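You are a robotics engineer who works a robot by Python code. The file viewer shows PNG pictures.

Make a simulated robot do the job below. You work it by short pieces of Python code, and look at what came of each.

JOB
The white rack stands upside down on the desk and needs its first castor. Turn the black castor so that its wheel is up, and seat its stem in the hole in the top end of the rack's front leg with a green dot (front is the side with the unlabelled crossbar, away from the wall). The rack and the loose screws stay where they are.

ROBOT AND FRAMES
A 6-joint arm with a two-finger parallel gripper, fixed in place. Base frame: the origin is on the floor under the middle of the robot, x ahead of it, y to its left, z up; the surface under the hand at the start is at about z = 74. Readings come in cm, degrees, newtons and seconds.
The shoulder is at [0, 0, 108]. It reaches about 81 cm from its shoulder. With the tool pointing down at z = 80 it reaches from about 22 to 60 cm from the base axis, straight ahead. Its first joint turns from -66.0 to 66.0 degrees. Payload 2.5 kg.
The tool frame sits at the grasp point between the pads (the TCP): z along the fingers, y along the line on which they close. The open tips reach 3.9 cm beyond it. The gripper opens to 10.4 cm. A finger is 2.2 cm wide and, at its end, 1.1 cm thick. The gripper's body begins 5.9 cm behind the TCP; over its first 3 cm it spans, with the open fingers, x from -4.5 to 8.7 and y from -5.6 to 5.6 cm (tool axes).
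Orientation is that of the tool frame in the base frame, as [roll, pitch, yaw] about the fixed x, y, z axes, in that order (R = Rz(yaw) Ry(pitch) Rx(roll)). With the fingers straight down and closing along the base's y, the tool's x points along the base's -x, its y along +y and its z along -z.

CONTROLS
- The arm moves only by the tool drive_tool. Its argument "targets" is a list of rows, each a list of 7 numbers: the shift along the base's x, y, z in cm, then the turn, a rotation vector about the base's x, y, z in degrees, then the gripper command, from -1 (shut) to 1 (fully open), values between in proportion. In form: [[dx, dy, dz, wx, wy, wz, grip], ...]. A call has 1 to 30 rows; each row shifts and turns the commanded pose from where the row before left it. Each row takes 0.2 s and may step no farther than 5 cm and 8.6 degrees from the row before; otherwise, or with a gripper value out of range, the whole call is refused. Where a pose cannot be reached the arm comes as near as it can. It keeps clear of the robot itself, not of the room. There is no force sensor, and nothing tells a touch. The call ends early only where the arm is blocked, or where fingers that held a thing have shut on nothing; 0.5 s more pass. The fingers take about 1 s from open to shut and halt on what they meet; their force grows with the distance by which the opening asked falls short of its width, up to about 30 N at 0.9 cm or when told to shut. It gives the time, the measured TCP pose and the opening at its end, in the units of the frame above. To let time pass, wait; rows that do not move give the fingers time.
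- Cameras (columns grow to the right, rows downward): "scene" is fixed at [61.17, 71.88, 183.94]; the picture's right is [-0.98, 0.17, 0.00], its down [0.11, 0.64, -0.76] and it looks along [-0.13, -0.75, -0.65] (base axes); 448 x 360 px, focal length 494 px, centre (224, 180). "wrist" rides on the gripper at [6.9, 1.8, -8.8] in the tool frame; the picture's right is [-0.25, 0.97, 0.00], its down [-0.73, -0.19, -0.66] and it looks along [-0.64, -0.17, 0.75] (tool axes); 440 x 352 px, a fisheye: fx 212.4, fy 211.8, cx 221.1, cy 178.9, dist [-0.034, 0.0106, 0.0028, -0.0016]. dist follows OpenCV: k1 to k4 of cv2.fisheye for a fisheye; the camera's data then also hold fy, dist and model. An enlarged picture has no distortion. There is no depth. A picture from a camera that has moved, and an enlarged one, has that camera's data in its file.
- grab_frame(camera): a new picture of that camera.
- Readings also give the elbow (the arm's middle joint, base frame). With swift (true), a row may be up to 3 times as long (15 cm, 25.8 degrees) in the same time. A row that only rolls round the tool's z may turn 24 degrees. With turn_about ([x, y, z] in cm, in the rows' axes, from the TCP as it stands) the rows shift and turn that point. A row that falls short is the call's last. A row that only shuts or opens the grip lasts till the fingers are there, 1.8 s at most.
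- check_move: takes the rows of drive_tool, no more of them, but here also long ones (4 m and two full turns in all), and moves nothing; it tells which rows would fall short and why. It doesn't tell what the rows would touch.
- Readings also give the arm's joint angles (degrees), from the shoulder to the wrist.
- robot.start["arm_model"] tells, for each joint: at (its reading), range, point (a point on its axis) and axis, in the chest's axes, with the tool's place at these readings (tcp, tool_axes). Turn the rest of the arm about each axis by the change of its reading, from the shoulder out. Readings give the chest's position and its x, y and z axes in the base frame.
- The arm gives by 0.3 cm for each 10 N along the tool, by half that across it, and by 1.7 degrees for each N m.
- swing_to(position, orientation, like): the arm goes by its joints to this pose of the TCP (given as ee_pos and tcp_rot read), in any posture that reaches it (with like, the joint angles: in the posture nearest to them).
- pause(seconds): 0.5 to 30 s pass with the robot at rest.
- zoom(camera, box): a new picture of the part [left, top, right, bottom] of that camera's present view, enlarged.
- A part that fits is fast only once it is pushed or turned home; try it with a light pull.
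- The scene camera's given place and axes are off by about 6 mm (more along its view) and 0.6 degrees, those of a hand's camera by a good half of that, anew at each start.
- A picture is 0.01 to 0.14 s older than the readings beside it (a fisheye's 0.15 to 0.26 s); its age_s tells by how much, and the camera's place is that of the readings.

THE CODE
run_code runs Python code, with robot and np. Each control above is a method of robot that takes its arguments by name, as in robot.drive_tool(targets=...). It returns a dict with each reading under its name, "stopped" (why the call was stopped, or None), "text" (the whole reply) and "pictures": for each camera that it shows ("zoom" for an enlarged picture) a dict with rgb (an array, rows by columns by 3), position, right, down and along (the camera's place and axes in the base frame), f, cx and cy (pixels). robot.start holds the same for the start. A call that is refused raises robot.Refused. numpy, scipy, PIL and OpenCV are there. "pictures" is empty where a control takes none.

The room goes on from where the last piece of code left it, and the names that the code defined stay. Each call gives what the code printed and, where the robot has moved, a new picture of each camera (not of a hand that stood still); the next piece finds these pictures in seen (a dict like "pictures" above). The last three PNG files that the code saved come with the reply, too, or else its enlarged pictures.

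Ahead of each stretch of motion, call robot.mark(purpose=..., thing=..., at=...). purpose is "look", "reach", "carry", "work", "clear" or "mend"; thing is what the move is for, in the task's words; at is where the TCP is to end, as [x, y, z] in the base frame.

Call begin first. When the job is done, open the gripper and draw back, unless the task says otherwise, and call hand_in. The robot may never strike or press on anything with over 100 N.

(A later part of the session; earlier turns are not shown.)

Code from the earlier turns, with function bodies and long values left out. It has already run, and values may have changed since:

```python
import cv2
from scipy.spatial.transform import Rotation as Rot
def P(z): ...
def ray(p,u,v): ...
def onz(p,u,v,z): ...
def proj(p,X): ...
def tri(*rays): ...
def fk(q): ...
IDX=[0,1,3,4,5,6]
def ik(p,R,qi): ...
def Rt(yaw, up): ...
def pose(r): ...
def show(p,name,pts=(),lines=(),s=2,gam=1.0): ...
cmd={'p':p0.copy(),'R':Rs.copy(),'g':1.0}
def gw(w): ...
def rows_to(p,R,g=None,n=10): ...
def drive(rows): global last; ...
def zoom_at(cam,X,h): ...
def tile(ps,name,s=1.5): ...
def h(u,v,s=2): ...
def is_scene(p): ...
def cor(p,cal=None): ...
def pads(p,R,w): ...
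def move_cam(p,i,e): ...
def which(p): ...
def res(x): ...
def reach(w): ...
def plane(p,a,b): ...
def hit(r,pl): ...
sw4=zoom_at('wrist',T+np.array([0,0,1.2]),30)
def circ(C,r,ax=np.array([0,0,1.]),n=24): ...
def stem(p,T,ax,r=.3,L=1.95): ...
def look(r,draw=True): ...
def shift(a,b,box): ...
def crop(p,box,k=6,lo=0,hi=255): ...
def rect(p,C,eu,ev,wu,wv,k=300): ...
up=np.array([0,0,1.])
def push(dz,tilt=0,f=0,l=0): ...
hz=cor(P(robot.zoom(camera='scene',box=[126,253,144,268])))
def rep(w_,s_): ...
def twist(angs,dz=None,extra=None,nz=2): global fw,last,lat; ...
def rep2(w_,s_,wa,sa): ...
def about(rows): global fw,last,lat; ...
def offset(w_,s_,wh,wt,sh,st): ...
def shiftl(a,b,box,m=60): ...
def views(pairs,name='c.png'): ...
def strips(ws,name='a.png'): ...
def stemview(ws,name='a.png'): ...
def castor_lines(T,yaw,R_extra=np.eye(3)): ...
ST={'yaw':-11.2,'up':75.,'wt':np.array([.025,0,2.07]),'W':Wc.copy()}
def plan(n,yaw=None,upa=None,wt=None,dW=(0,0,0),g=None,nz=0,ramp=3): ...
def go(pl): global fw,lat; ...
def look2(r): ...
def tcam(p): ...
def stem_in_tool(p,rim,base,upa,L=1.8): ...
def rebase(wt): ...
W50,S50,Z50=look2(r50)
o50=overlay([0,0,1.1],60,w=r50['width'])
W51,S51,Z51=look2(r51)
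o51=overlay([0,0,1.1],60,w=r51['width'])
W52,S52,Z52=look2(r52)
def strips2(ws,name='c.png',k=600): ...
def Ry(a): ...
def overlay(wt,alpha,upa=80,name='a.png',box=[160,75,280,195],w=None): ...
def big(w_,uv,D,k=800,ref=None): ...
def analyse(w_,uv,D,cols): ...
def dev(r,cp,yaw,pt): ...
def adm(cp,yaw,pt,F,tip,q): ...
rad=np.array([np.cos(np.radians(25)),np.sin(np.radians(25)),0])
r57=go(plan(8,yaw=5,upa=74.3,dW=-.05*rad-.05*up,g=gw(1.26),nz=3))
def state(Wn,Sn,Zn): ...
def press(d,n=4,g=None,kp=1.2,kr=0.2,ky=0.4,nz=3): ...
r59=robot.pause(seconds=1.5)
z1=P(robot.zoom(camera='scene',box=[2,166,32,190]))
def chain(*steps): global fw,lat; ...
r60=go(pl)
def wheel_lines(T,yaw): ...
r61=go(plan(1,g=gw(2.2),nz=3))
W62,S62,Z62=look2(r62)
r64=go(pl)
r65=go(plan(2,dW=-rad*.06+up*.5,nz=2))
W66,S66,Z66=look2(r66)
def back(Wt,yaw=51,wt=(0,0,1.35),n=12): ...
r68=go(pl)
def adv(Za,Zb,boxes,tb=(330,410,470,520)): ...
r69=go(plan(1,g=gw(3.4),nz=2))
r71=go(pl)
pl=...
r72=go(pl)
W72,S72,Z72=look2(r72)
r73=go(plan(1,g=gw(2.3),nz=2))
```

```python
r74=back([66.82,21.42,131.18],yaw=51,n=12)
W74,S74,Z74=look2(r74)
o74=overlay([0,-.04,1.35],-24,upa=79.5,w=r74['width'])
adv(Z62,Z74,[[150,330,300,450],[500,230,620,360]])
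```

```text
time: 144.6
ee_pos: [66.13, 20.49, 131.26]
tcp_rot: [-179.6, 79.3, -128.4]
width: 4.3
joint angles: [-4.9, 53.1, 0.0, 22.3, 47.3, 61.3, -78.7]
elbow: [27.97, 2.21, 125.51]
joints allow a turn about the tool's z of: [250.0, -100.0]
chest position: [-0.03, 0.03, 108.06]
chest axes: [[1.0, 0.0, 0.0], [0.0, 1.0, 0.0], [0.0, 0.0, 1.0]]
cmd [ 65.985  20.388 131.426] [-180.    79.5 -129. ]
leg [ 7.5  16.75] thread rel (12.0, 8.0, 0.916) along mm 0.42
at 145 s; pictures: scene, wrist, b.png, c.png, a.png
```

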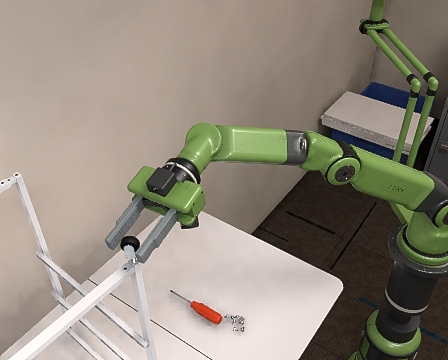

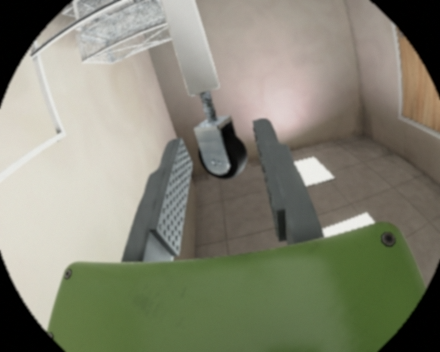

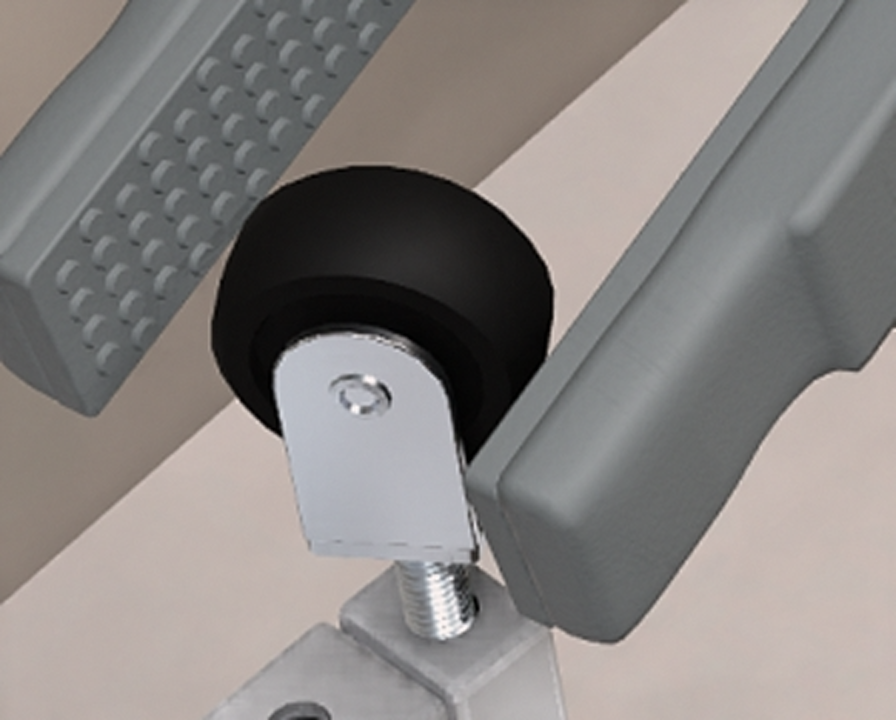

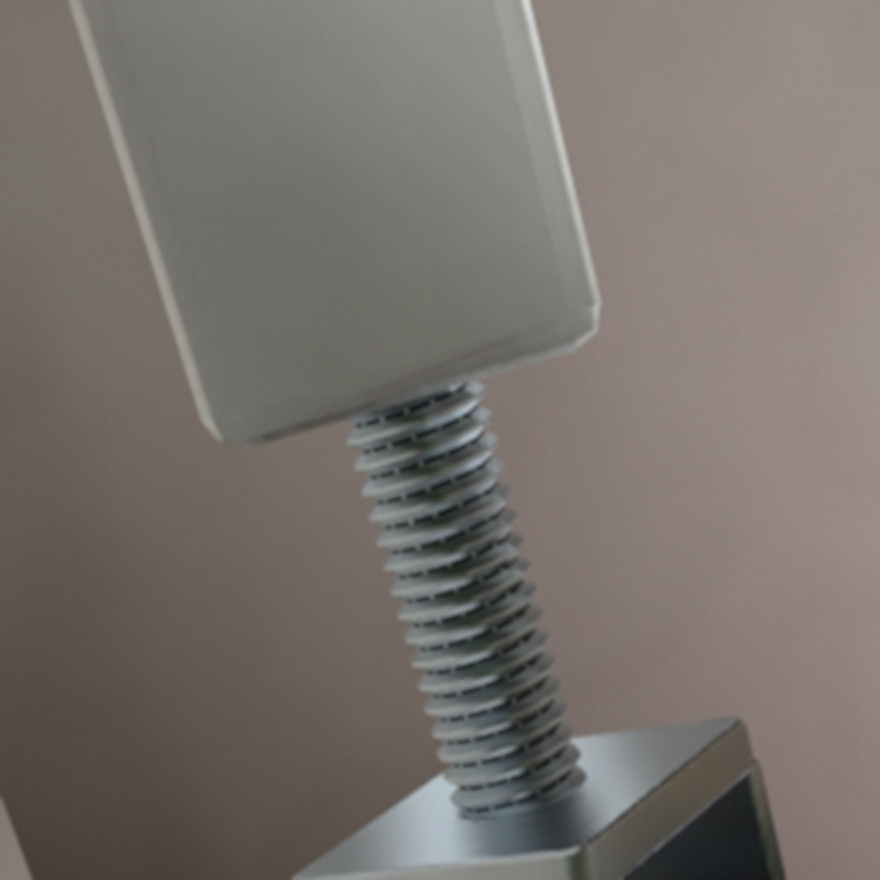

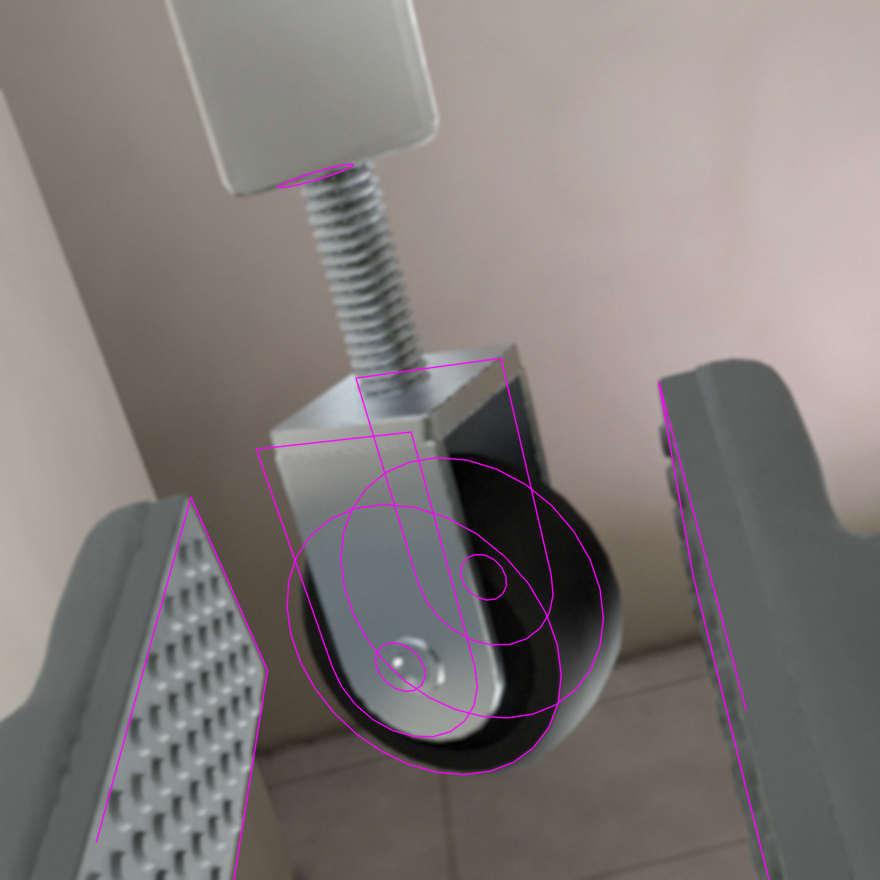

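```python
robot.mark(purpose='work',thing='black castor: turn its stem clockwise into the thread',at=[65.75,21.85,131.2])
rebase([0,0.08,1.33])
pl=chain(dict(n=1,wt=[0,0,1.33],g=gw(3.1),nz=1),dict(n=1,g=gw(2.25),nz=2),dict(n=2,dW=rad*.09-up*.55),dict(n=16,yaw=-15,dW=(.04,-.04,0)),dict(n=2,dW=-rad*.08+up*.55,nz=2))
r75=go(pl);print(ST)
W75,S75,Z75=look2(r75)
o75=overlay([0,-.04,1.35],-24,upa=79.5,w=r75['width'])
```

```text
time: 151.1
ee_pos: [65.78, 21.77, 131.26]
tcp_rot: [-179.9, 79.5, 165.2]
width: 2.9
joint angles: [-30.5, 51.6, 0.0, 25.5, -80.4, 59.2, 47.6]
elbow: [23.7, 14.0, 126.54]
joints allow a turn about the tool's z of: [120.0, -220.0]
chest position: [-0.03, 0.03, 108.06]
chest axes: [[1.0, 0.0, 0.0], [0.0, 1.0, 0.0], [0.0, 0.0, 1.0]]
cmd [ 65.531  21.758 131.426] [180.   79.5 165. ]
{'yaw': -15, 'up': 79.5, 'wt': array([0.  , 0.  , 1.33]), 'W': array([ 66.795,  21.419, 131.184])}
at 151 s; pictures: scene, wrist, b.png, c.png, a.png
```

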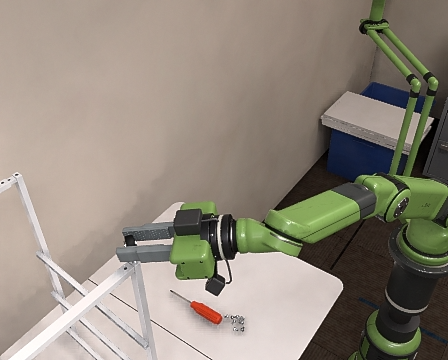

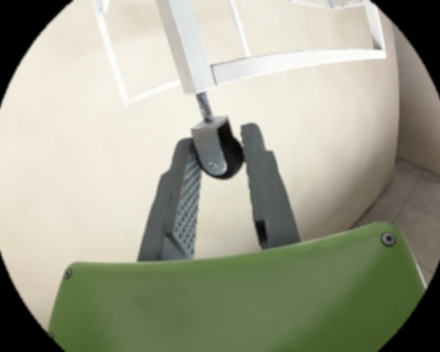

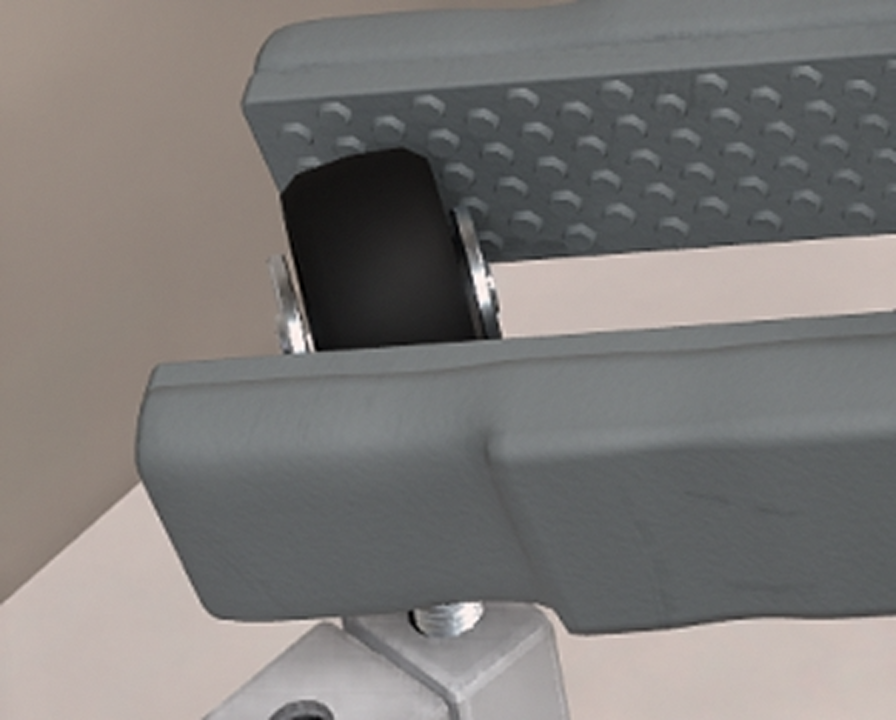

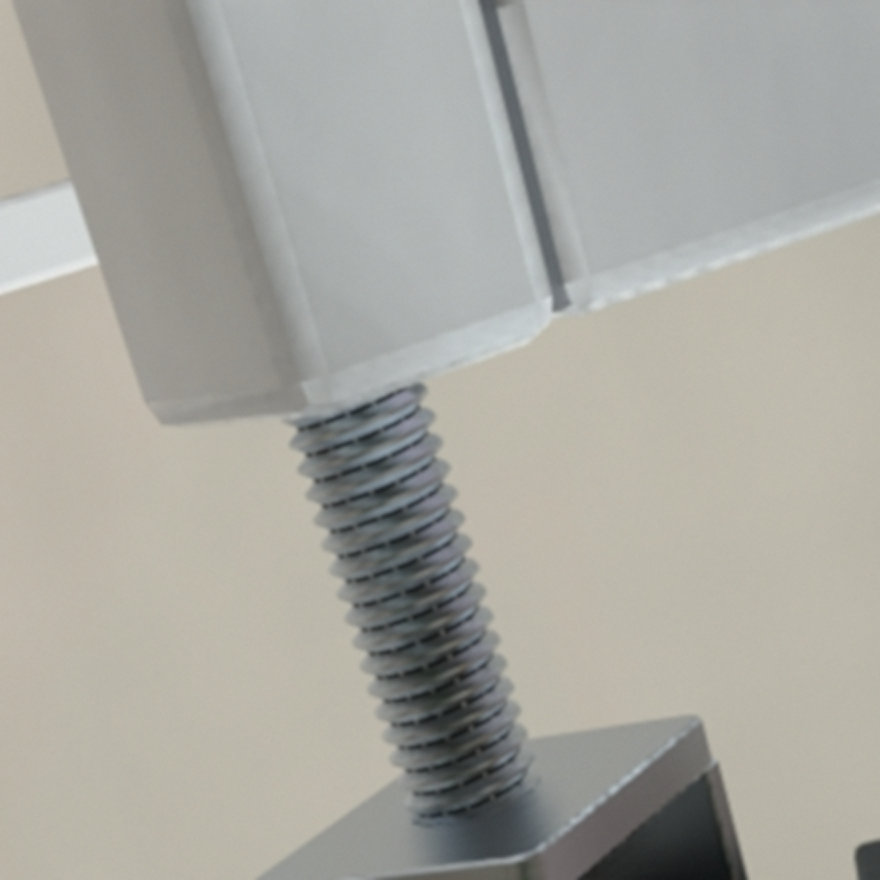

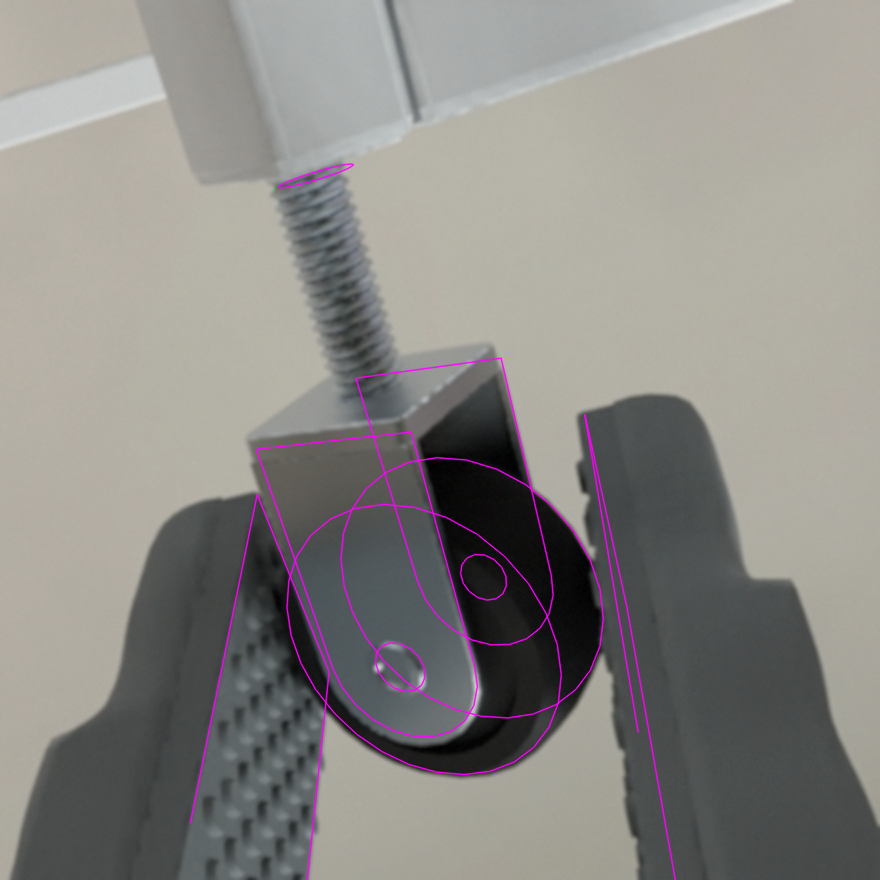

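```python
g1=P(robot.zoom(camera='scene',box=[0,150,260,360]));show(g1,'a.png')
g2=P(robot.zoom(camera='wrist',box=[70,0,270,130]));show(g2,'b.png')
from PIL import Image
names=['c1','f1','sc1','t1','t2','ff','cc','c2','sc2','c3','sc3','c4','h4','sc4','st4','sw4','rb','hz','sr','sr2']
sheet=Image.new('RGB',(5*300,4*260))
from PIL import ImageDraw
for i,n in enumerate(names):
    im=Image.fromarray(np.array(globals()[n]['rgb']).astype(np.uint8));im.thumbnail((300,260));ImageDraw.Draw(im).text((4,4),n,fill=(255,0,0));sheet.paste(im,(i%5*300,i//5*260))
sheet.save('c.png')
```

```text
at 151 s; pictures: a.png, b.png, c.png
```

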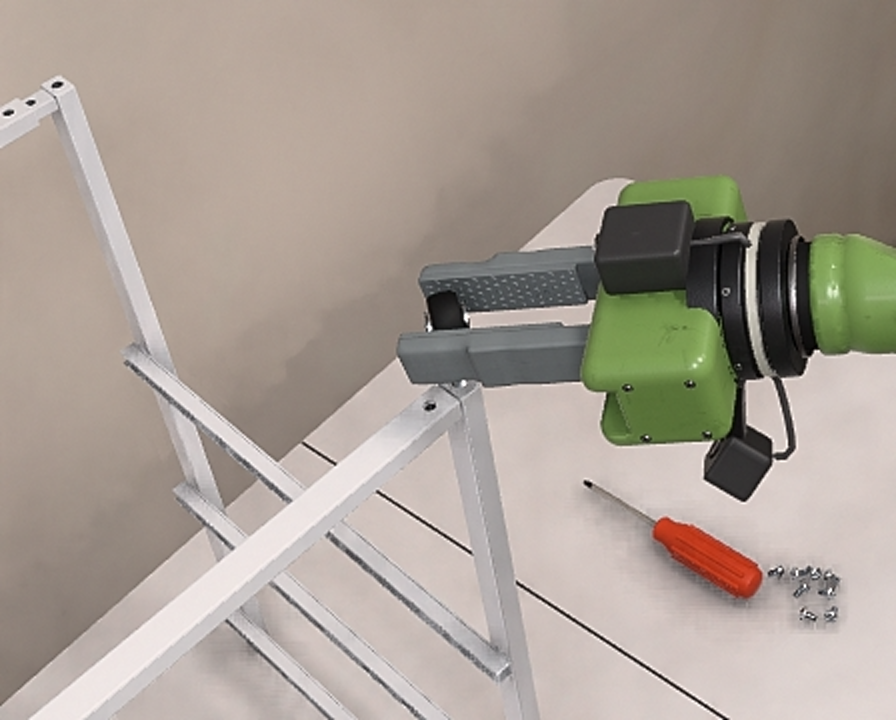

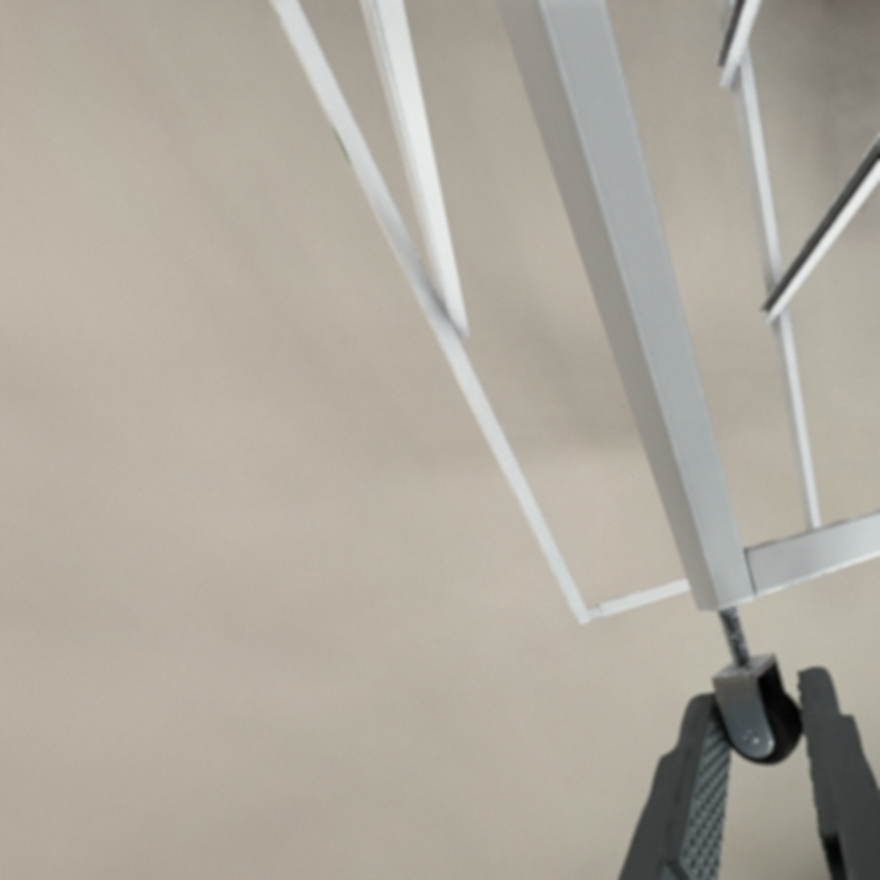

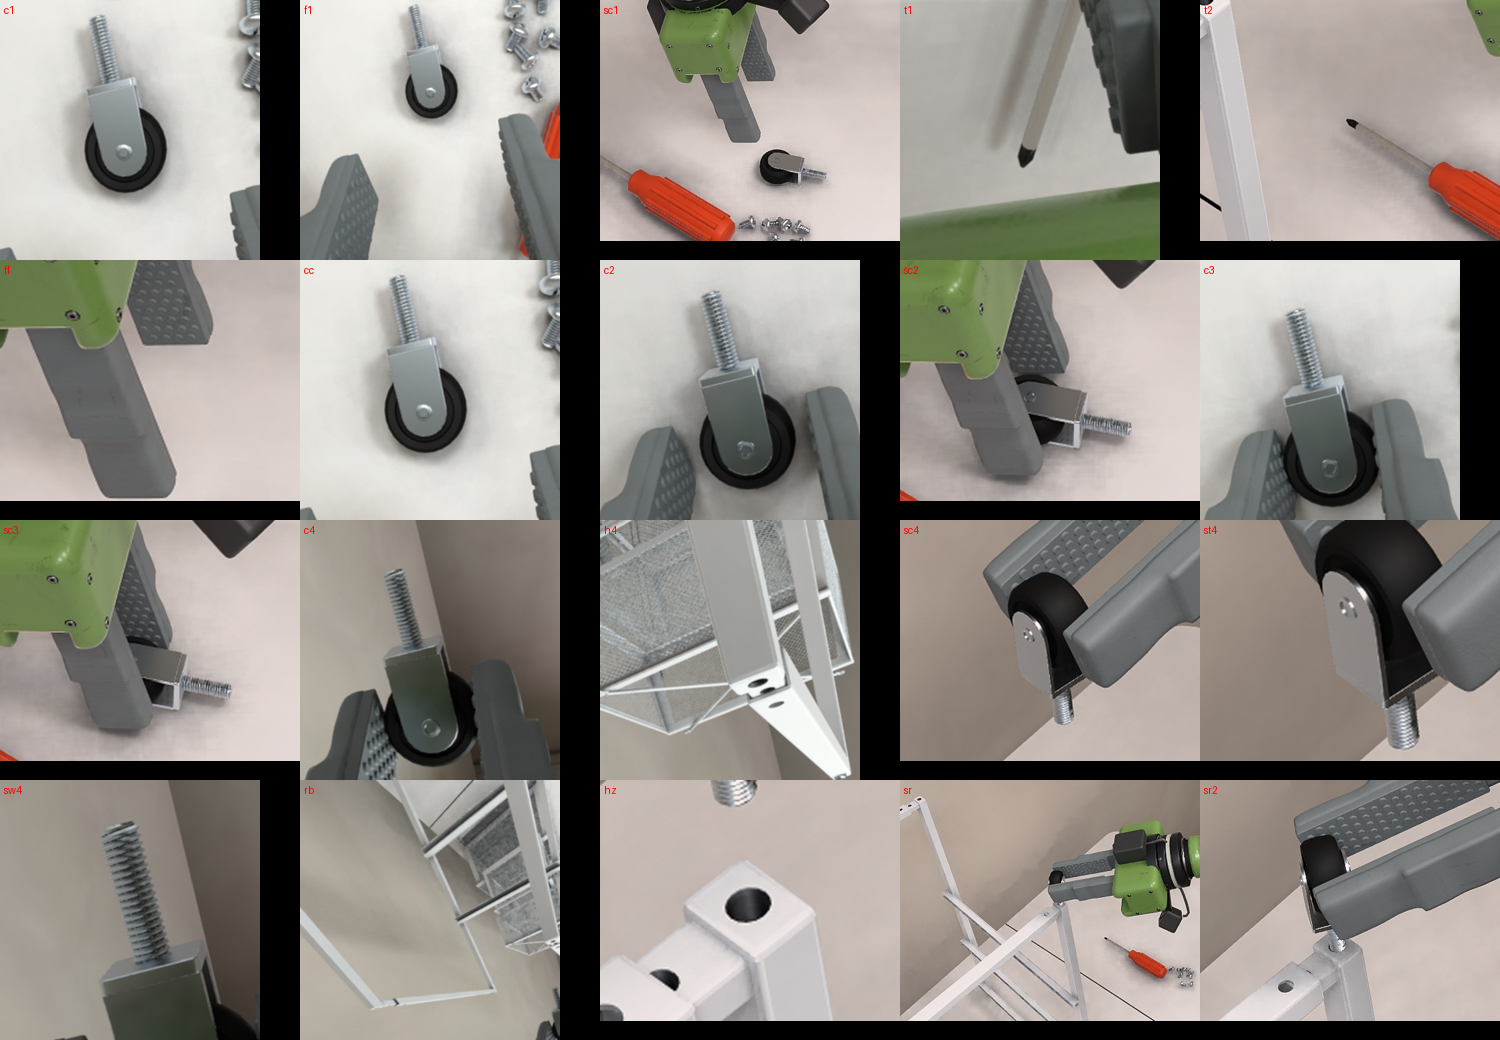

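```python
def crop(p,box,name,k=6,gam=.5):
    a=np.array(p['rgb']).astype(float)[box[1]:box[3],box[0]:box[2]]
    a=(255*(a/255)**gam).astype(np.uint8)
    Image.fromarray(cv2.resize(a,None,fx=k,fy=k,interpolation=cv2.INTER_CUBIC)).save(name)
print(np.array(hz['rgb']).shape,hz['f'],np.array(z1['rgb']).shape,z1['f'],np.array(sw4['rgb']).shape)
crop(hz,[170,185,275,280],'a.png',8,.5)
crop(z1,[160,105,250,175],'b.png',10,.5)
crop(sw4,[130,50,280,200],'c.png',6,.7)
```

```text
(360, 448, 3) 7912.7 (360, 448, 3) 7385.2 (440, 440, 3)
at 151 s; pictures: a.png, b.png, c.png
```

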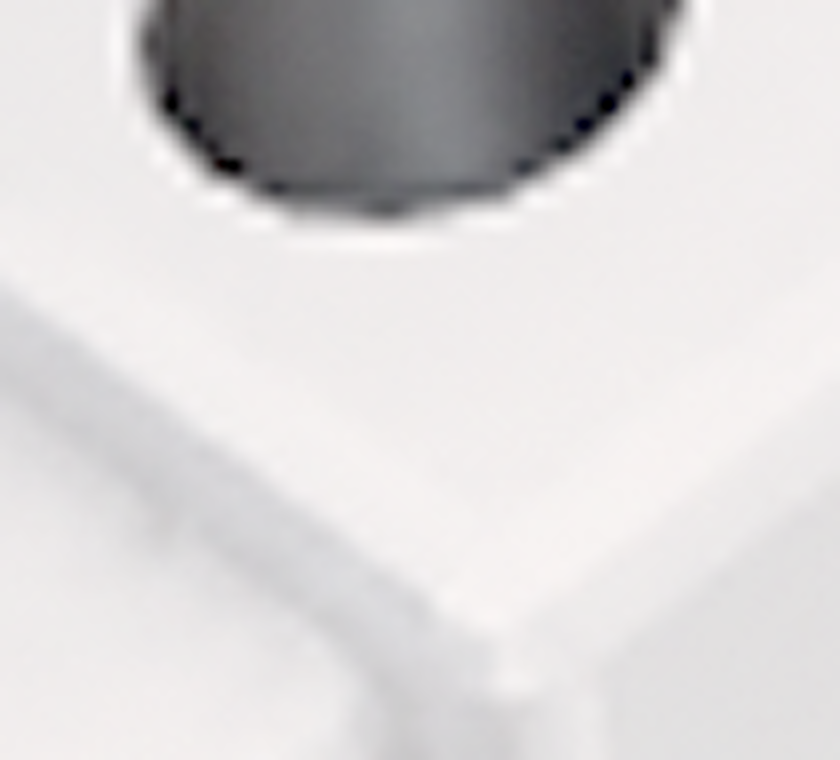

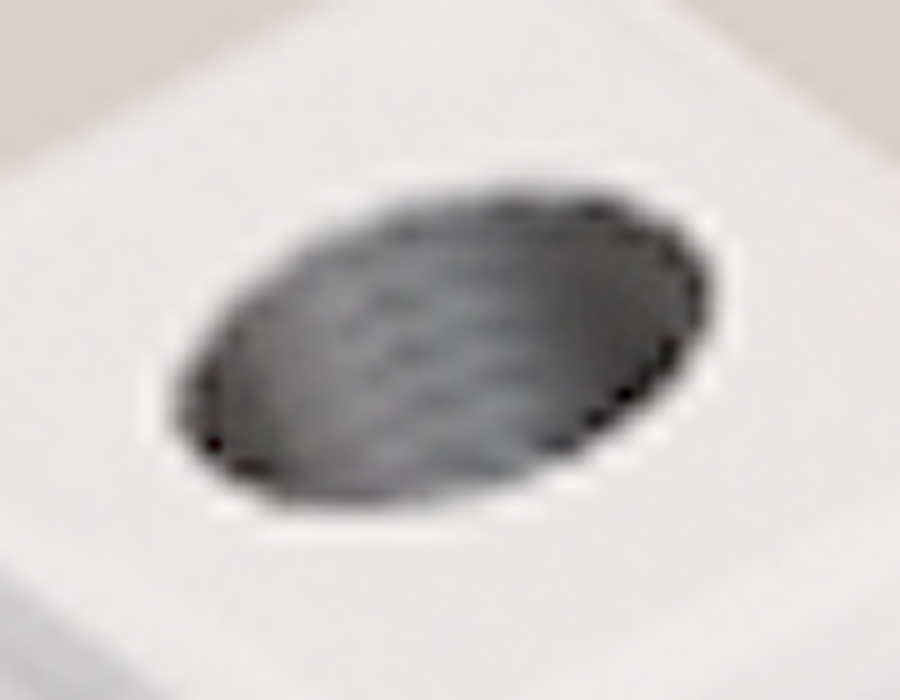

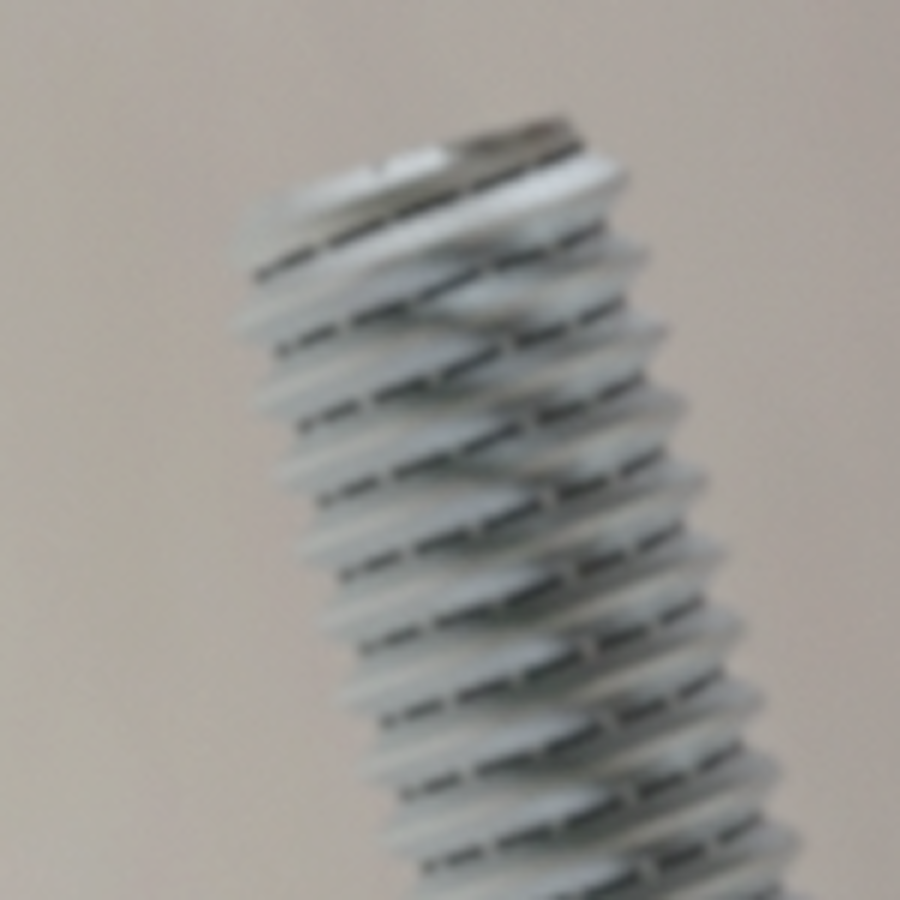

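```python
crop(hz,[0,130,290,360],'a.png',4,.5)
g3=P(robot.zoom(camera='scene',box=[115,258,140,278]));crop(g3,[100,100,300,260],'b.png',5,.5)
crop(z1,[0,105,250,290],'c.png',4,.5)
```

```text
at 151 s; pictures: a.png, b.png, c.png
```

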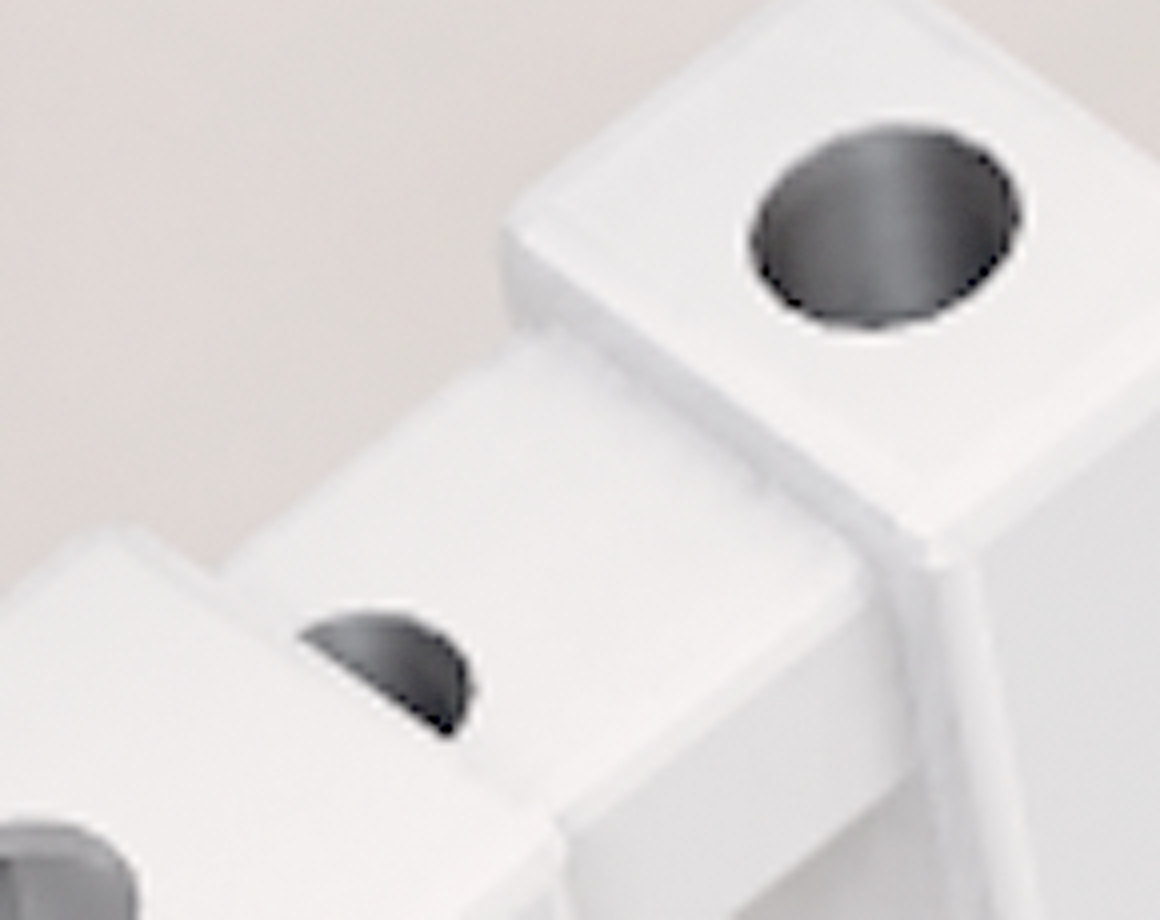

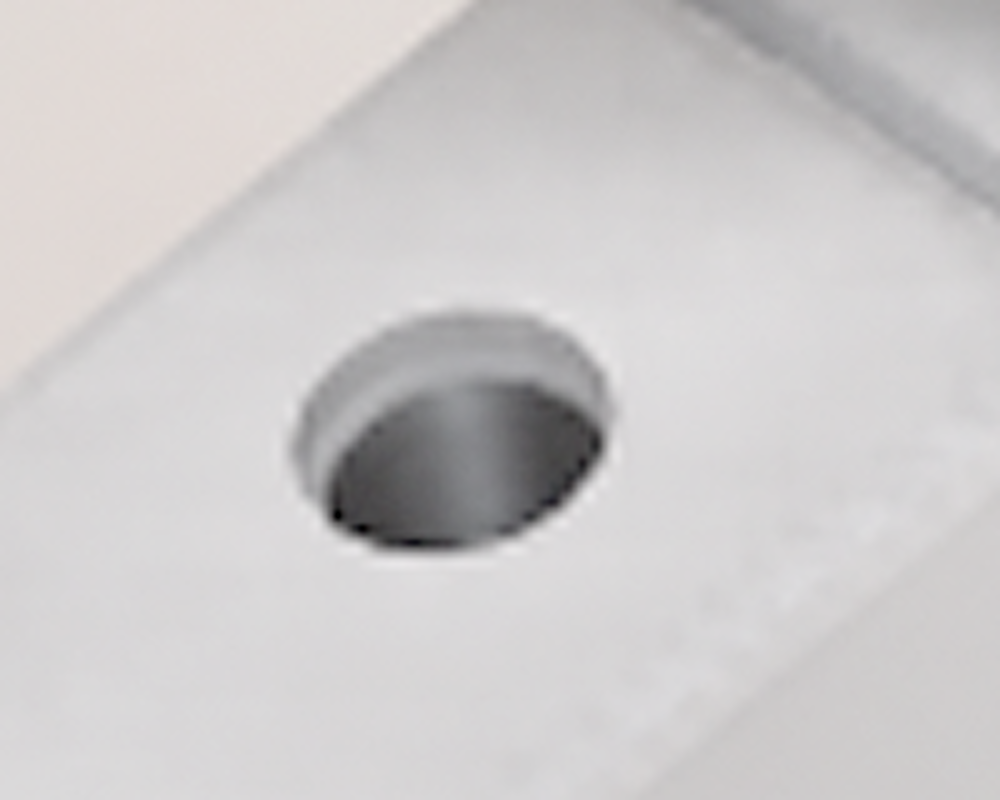

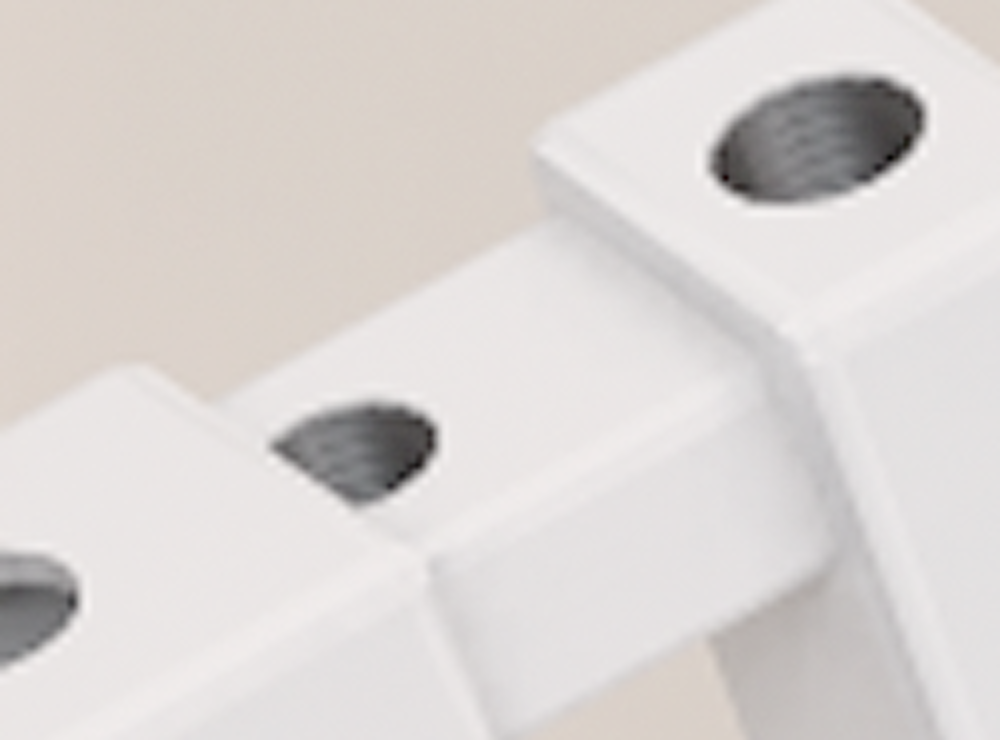

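```python
def jac(q):
    p,R=fk(q);J=np.zeros((6,6))
    for k,i in enumerate(IDX):
        q2=np.array(q,float);q2[i]+=.01;p2,R2=fk(q2)
        J[:3,k]=(p2-p)/.01;J[3:,k]=np.degrees(Rot.from_matrix(R2@R.T).as_rotvec())/.01
    return J
def cmp(ra,rb_,dp,dw,lever):
    qa,qb=np.array(ra['joint angles']),np.array(rb_['joint angles']);J=jac((qa+qb)/2)
    dc=np.linalg.solve(J,np.r_[dp,dw]);dm=(qb-qa)[IDX]
    p,R=fk(qa);Fw=np.r_[up,np.cross(R[:,2]*lever,up)*np.pi/180]
    tau=J.T@Fw*180/np.pi/100
    print('cmd dq',dc.round(2),'meas',dm.round(2));print('  give',(dm-dc).round(2),'torque per N',tau.round(3));print('  give cart',(J@(dm-dc)).round(2))
    for r in (ra,rb_):
        p,R=fk(r['joint angles']);p2,R2=pose(r);print('  fk-ee',(p-p2).round(2),np.degrees(Rot.from_matrix(R@R2.T).as_rotvec()).round(2))
rv=lambda A,B:np.degrees(Rot.from_matrix(B@A.T).as_rotvec())
print('57->59');cmp(r57,r59,[.186,.089,-.986],rv(Rt(5,74.3),Rt(4.6,73.1)),.72)
print('65->64');cmp(r65,r64,[.055,.026,-.5],[0,0,0],1.3)
print('60->61');cmp(r61,r60,[0,0,0],[0,0,0],.72)
print('68->69');cmp(r69,r68,[0,0,0],[0,0,0],1.35)
tile([o50,o51,W52],'a.png') if False else None
Image.fromarray(np.hstack([np.array(x['rgb']).astype(np.uint8) for x in (W50,W51,W52)])).save('a.png')
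Image.fromarray(np.hstack([np.array(x['rgb']).astype(np.uint8) for x in (S50,S51,S52)])).save('b.png')
```

```text
57->59
cmd dq [-0.12  0.77 -0.25 -0.05  0.97 -0.13] meas [-0.1  0.5 -0.8  0.5  0.9 -1.1]
  give [ 0.02 -0.27 -0.55  0.55 -0.07 -0.97] torque per N [ 0.    -0.701 -0.462 -0.064 -0.154  0.   ]
  give cart [-0.11  0.02  0.73 -0.12 -0.68  0.35]
  fk-ee [-0.03 -0.07  0.09] [-0.01 -0.01 -0.08]
  fk-ee [ 0.06  0.11 -0.08] [-0.05  0.02  0.04]
65->64
cmd dq [ 0.01 -0.75  2.68 -1.12 -1.01  2.56] meas [-0.1 -0.7  1.9 -1.1 -0.9  2.1]
  give [-0.11  0.05 -0.78  0.02  0.11 -0.46] torque per N [-0.    -0.687 -0.41  -0.15  -0.128 -0.   ]
  give cart [-0.09  0.08  0.46  0.   -0.46  0.11]
  fk-ee [-0.07  0.    0.04] [-0.08  0.12 -0.06]
  fk-ee [-0.08  0.06  0.02] [-0.02 -0.04 -0.04]
60->61
cmd dq [-0. -0.  0.  0. -0. -0.] meas [ 0.   0.3 -0.7  0.3  0.4 -0.6]
  give [ 0.   0.3 -0.7  0.3  0.4 -0.6] torque per N [ 0.    -0.693 -0.423 -0.117 -0.144  0.   ]
  give cart [ 0.02  0.02 -0.01  0.04  0.12 -0.02]
  fk-ee [-0.02  0.04  0.11] [-0.04 -0.03  0.04]
  fk-ee [ 0.01 -0.08  0.01] [-0.02  0.09 -0.07]
68->69
cmd dq [-0. -0.  0.  0. -0. -0.] meas [ 0.   0.2 -0.9  0.3  0.3 -0.8]
  give [ 0.   0.2 -0.9  0.3  0.3 -0.8] torque per N [-0.    -0.688 -0.41  -0.151 -0.128 -0.   ]
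  give cart [-0.03 -0.02  0.25  0.   -0.11 -0.  ]
  fk-ee [-0.02  0.03 -0.11] [ 0.01  0.13 -0.02]
  fk-ee [ 0.04 -0.08  0.03] [ 0.02  0.02 -0.02]
at 151 s; pictures: a.png, b.png
```

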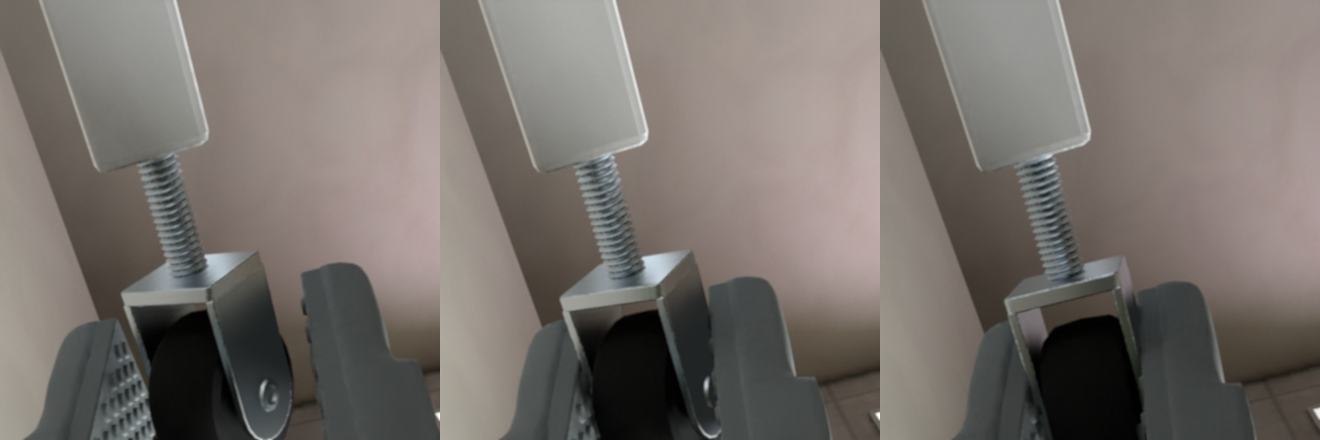

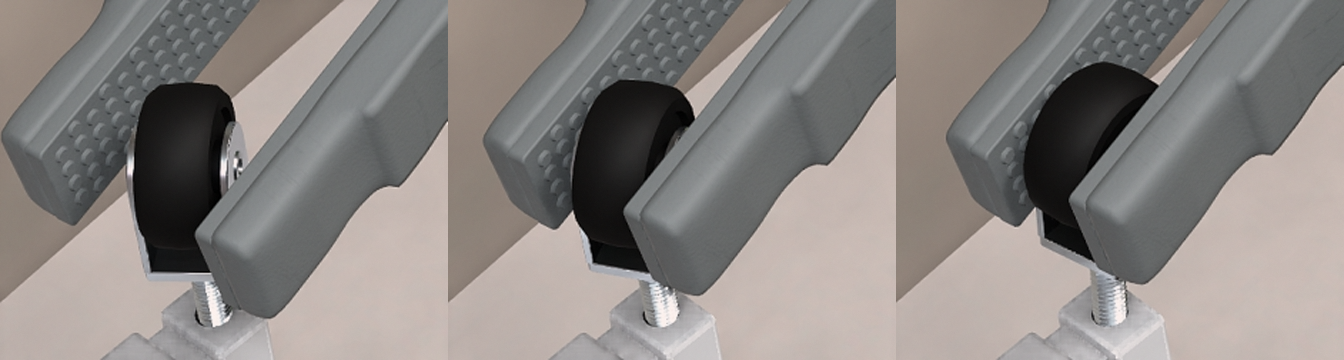

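```python
H75=onz(S75,*h(448,611),127.07);print(H75)
show(S75,'b.png',lines=castor_lines(H75-.2*up,9)+wheel_lines(H75-.2*up,9),gam=.6)
```

```text
[ 66.841  21.505 127.07 ]
at 151 s; pictures: b.png
```

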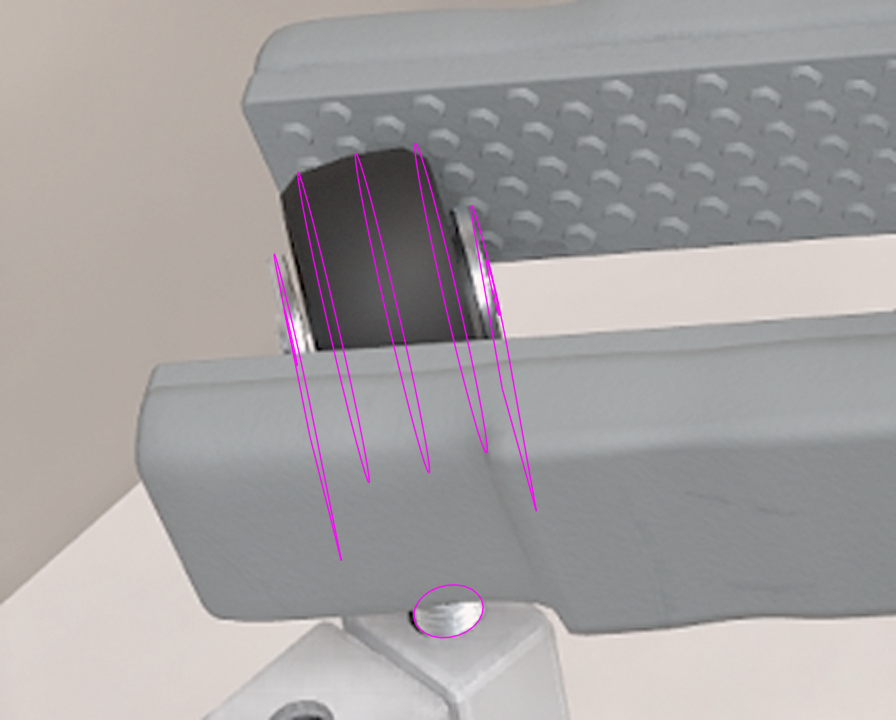

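```python
robot.mark(purpose='work',thing='black castor: new grip for the next clockwise stroke',at=[65.9,20.65,131.25])
pl=chain(dict(n=1,g=gw(3.4),nz=2),dict(n=1,g=gw(4.3)),dict(n=12,yaw=42,wt=[0,0,1.35],dW=np.array([66.68,21.46,131.18])-ST['W'],nz=2))
r76=go(pl)
W76,S76,Z76=look2(r76)
o76=overlay([0,-.04,1.35],33,upa=79.5,w=r76['width'])
```

```text
time: 155.9
ee_pos: [65.87, 20.67, 131.07]
tcp_rot: [-179.3, 79.4, -137.4]
width: 4.29
joint angles: [-7.8, 42.5, 0.0, 43.8, 55.6, 43.0, -80.2]
elbow: [24.47, 3.21, 130.23]
joints allow a turn about the tool's z of: [250.0, -90.0]
chest position: [-0.03, 0.03, 108.06]
chest axes: [[1.0, 0.0, 0.0], [0.0, 1.0, 0.0], [0.0, 0.0, 1.0]]
cmd [ 65.694  20.572 131.426] [-180.    79.5 -138. ]
at 156 s; pictures: scene, wrist, b.png, c.png, a.png
```

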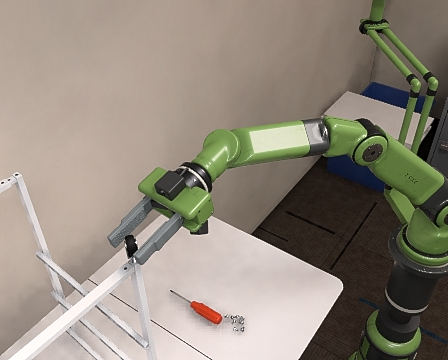

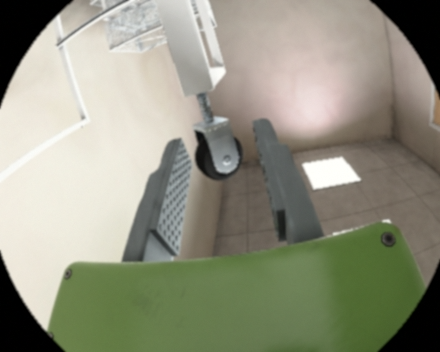

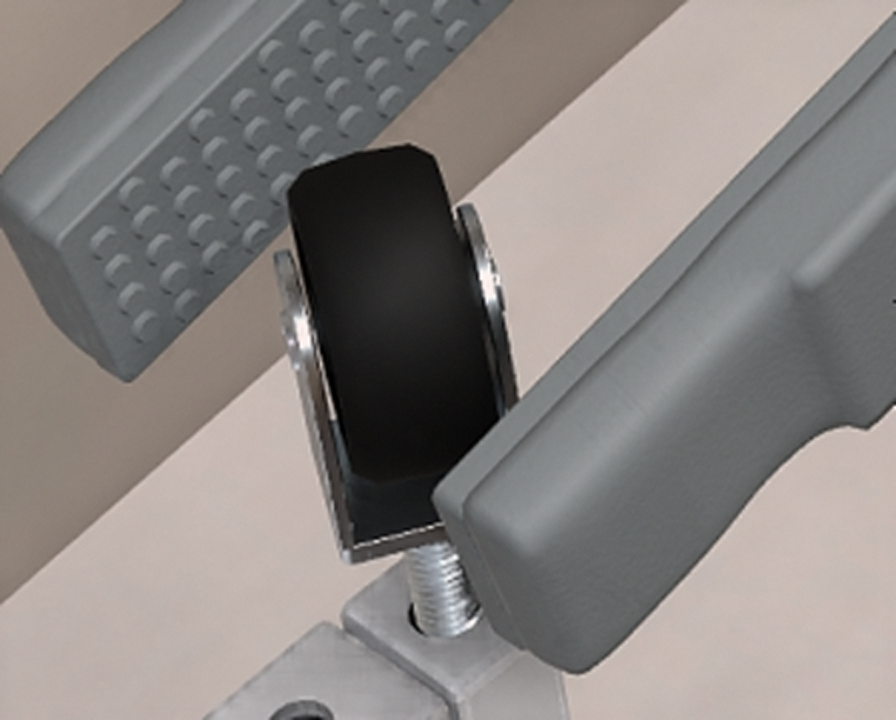

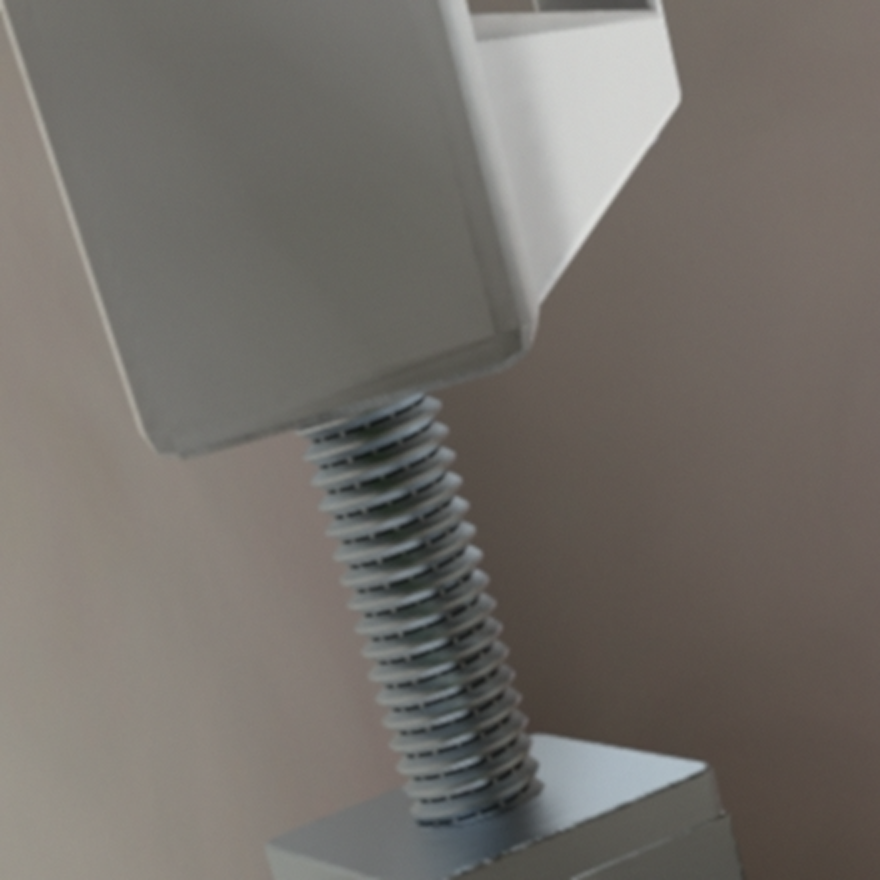

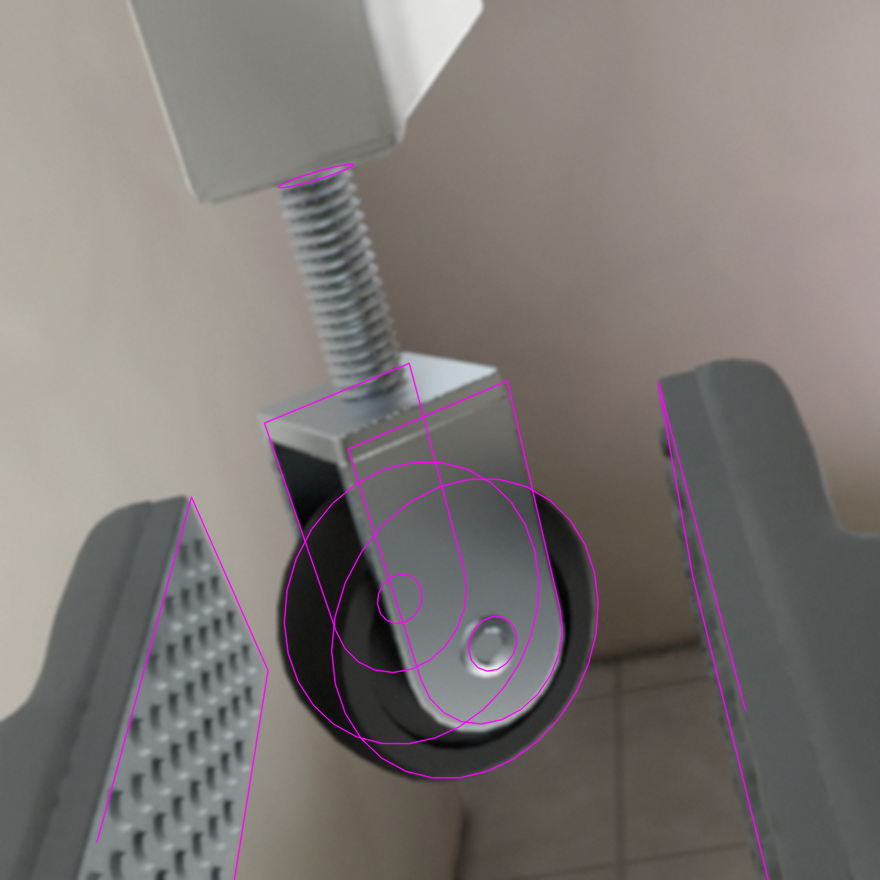

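```python
robot.mark(purpose='work',thing='black castor: turn its stem clockwise into the thread',at=[65.7,21.8,131.2])
rebase([0,0,1.35])
pl=chain(dict(n=1,g=gw(3.1)),dict(n=1,g=gw(2.25),nz=2),dict(n=2,dW=rad*.09-up*.5,nz=1),dict(n=2,yaw=30,ramp=.1),dict(n=7,yaw=2,dW=(.04,-.06,0),ramp=.1),dict(n=2,yaw=-15,ramp=.1,nz=1),dict(n=2,dW=-rad*.09+up*.5,nz=2))
r77=go(pl);print(ST)
W77,S77,Z77=look2(r77)
o77=overlay([0,-.04,1.35],33,upa=79.5,w=r77['width'])
```

```text
time: 161.2
ee_pos: [65.55, 21.65, 131.26]
tcp_rot: [-179.9, 79.4, 172.4]
width: 2.91
joint angles: [-28.4, 43.9, 0.0, 40.8, -78.1, 45.8, 56.0]
elbow: [22.1, 11.91, 129.84]
joints allow a turn about the tool's z of: [110.0, -230.0]
chest position: [-0.03, 0.03, 108.06]
chest axes: [[1.0, 0.0, 0.0], [0.0, 1.0, 0.0], [0.0, 0.0, 1.0]]
cmd [ 65.438  21.744 131.426] [180.   79.5 165. ]
{'yaw': -15, 'up': 79.5, 'wt': array([0.  , 0.  , 1.35]), 'W': array([ 66.72,  21.4 , 131.18])}
at 161 s; pictures: scene, wrist, b.png, c.png, a.png
```

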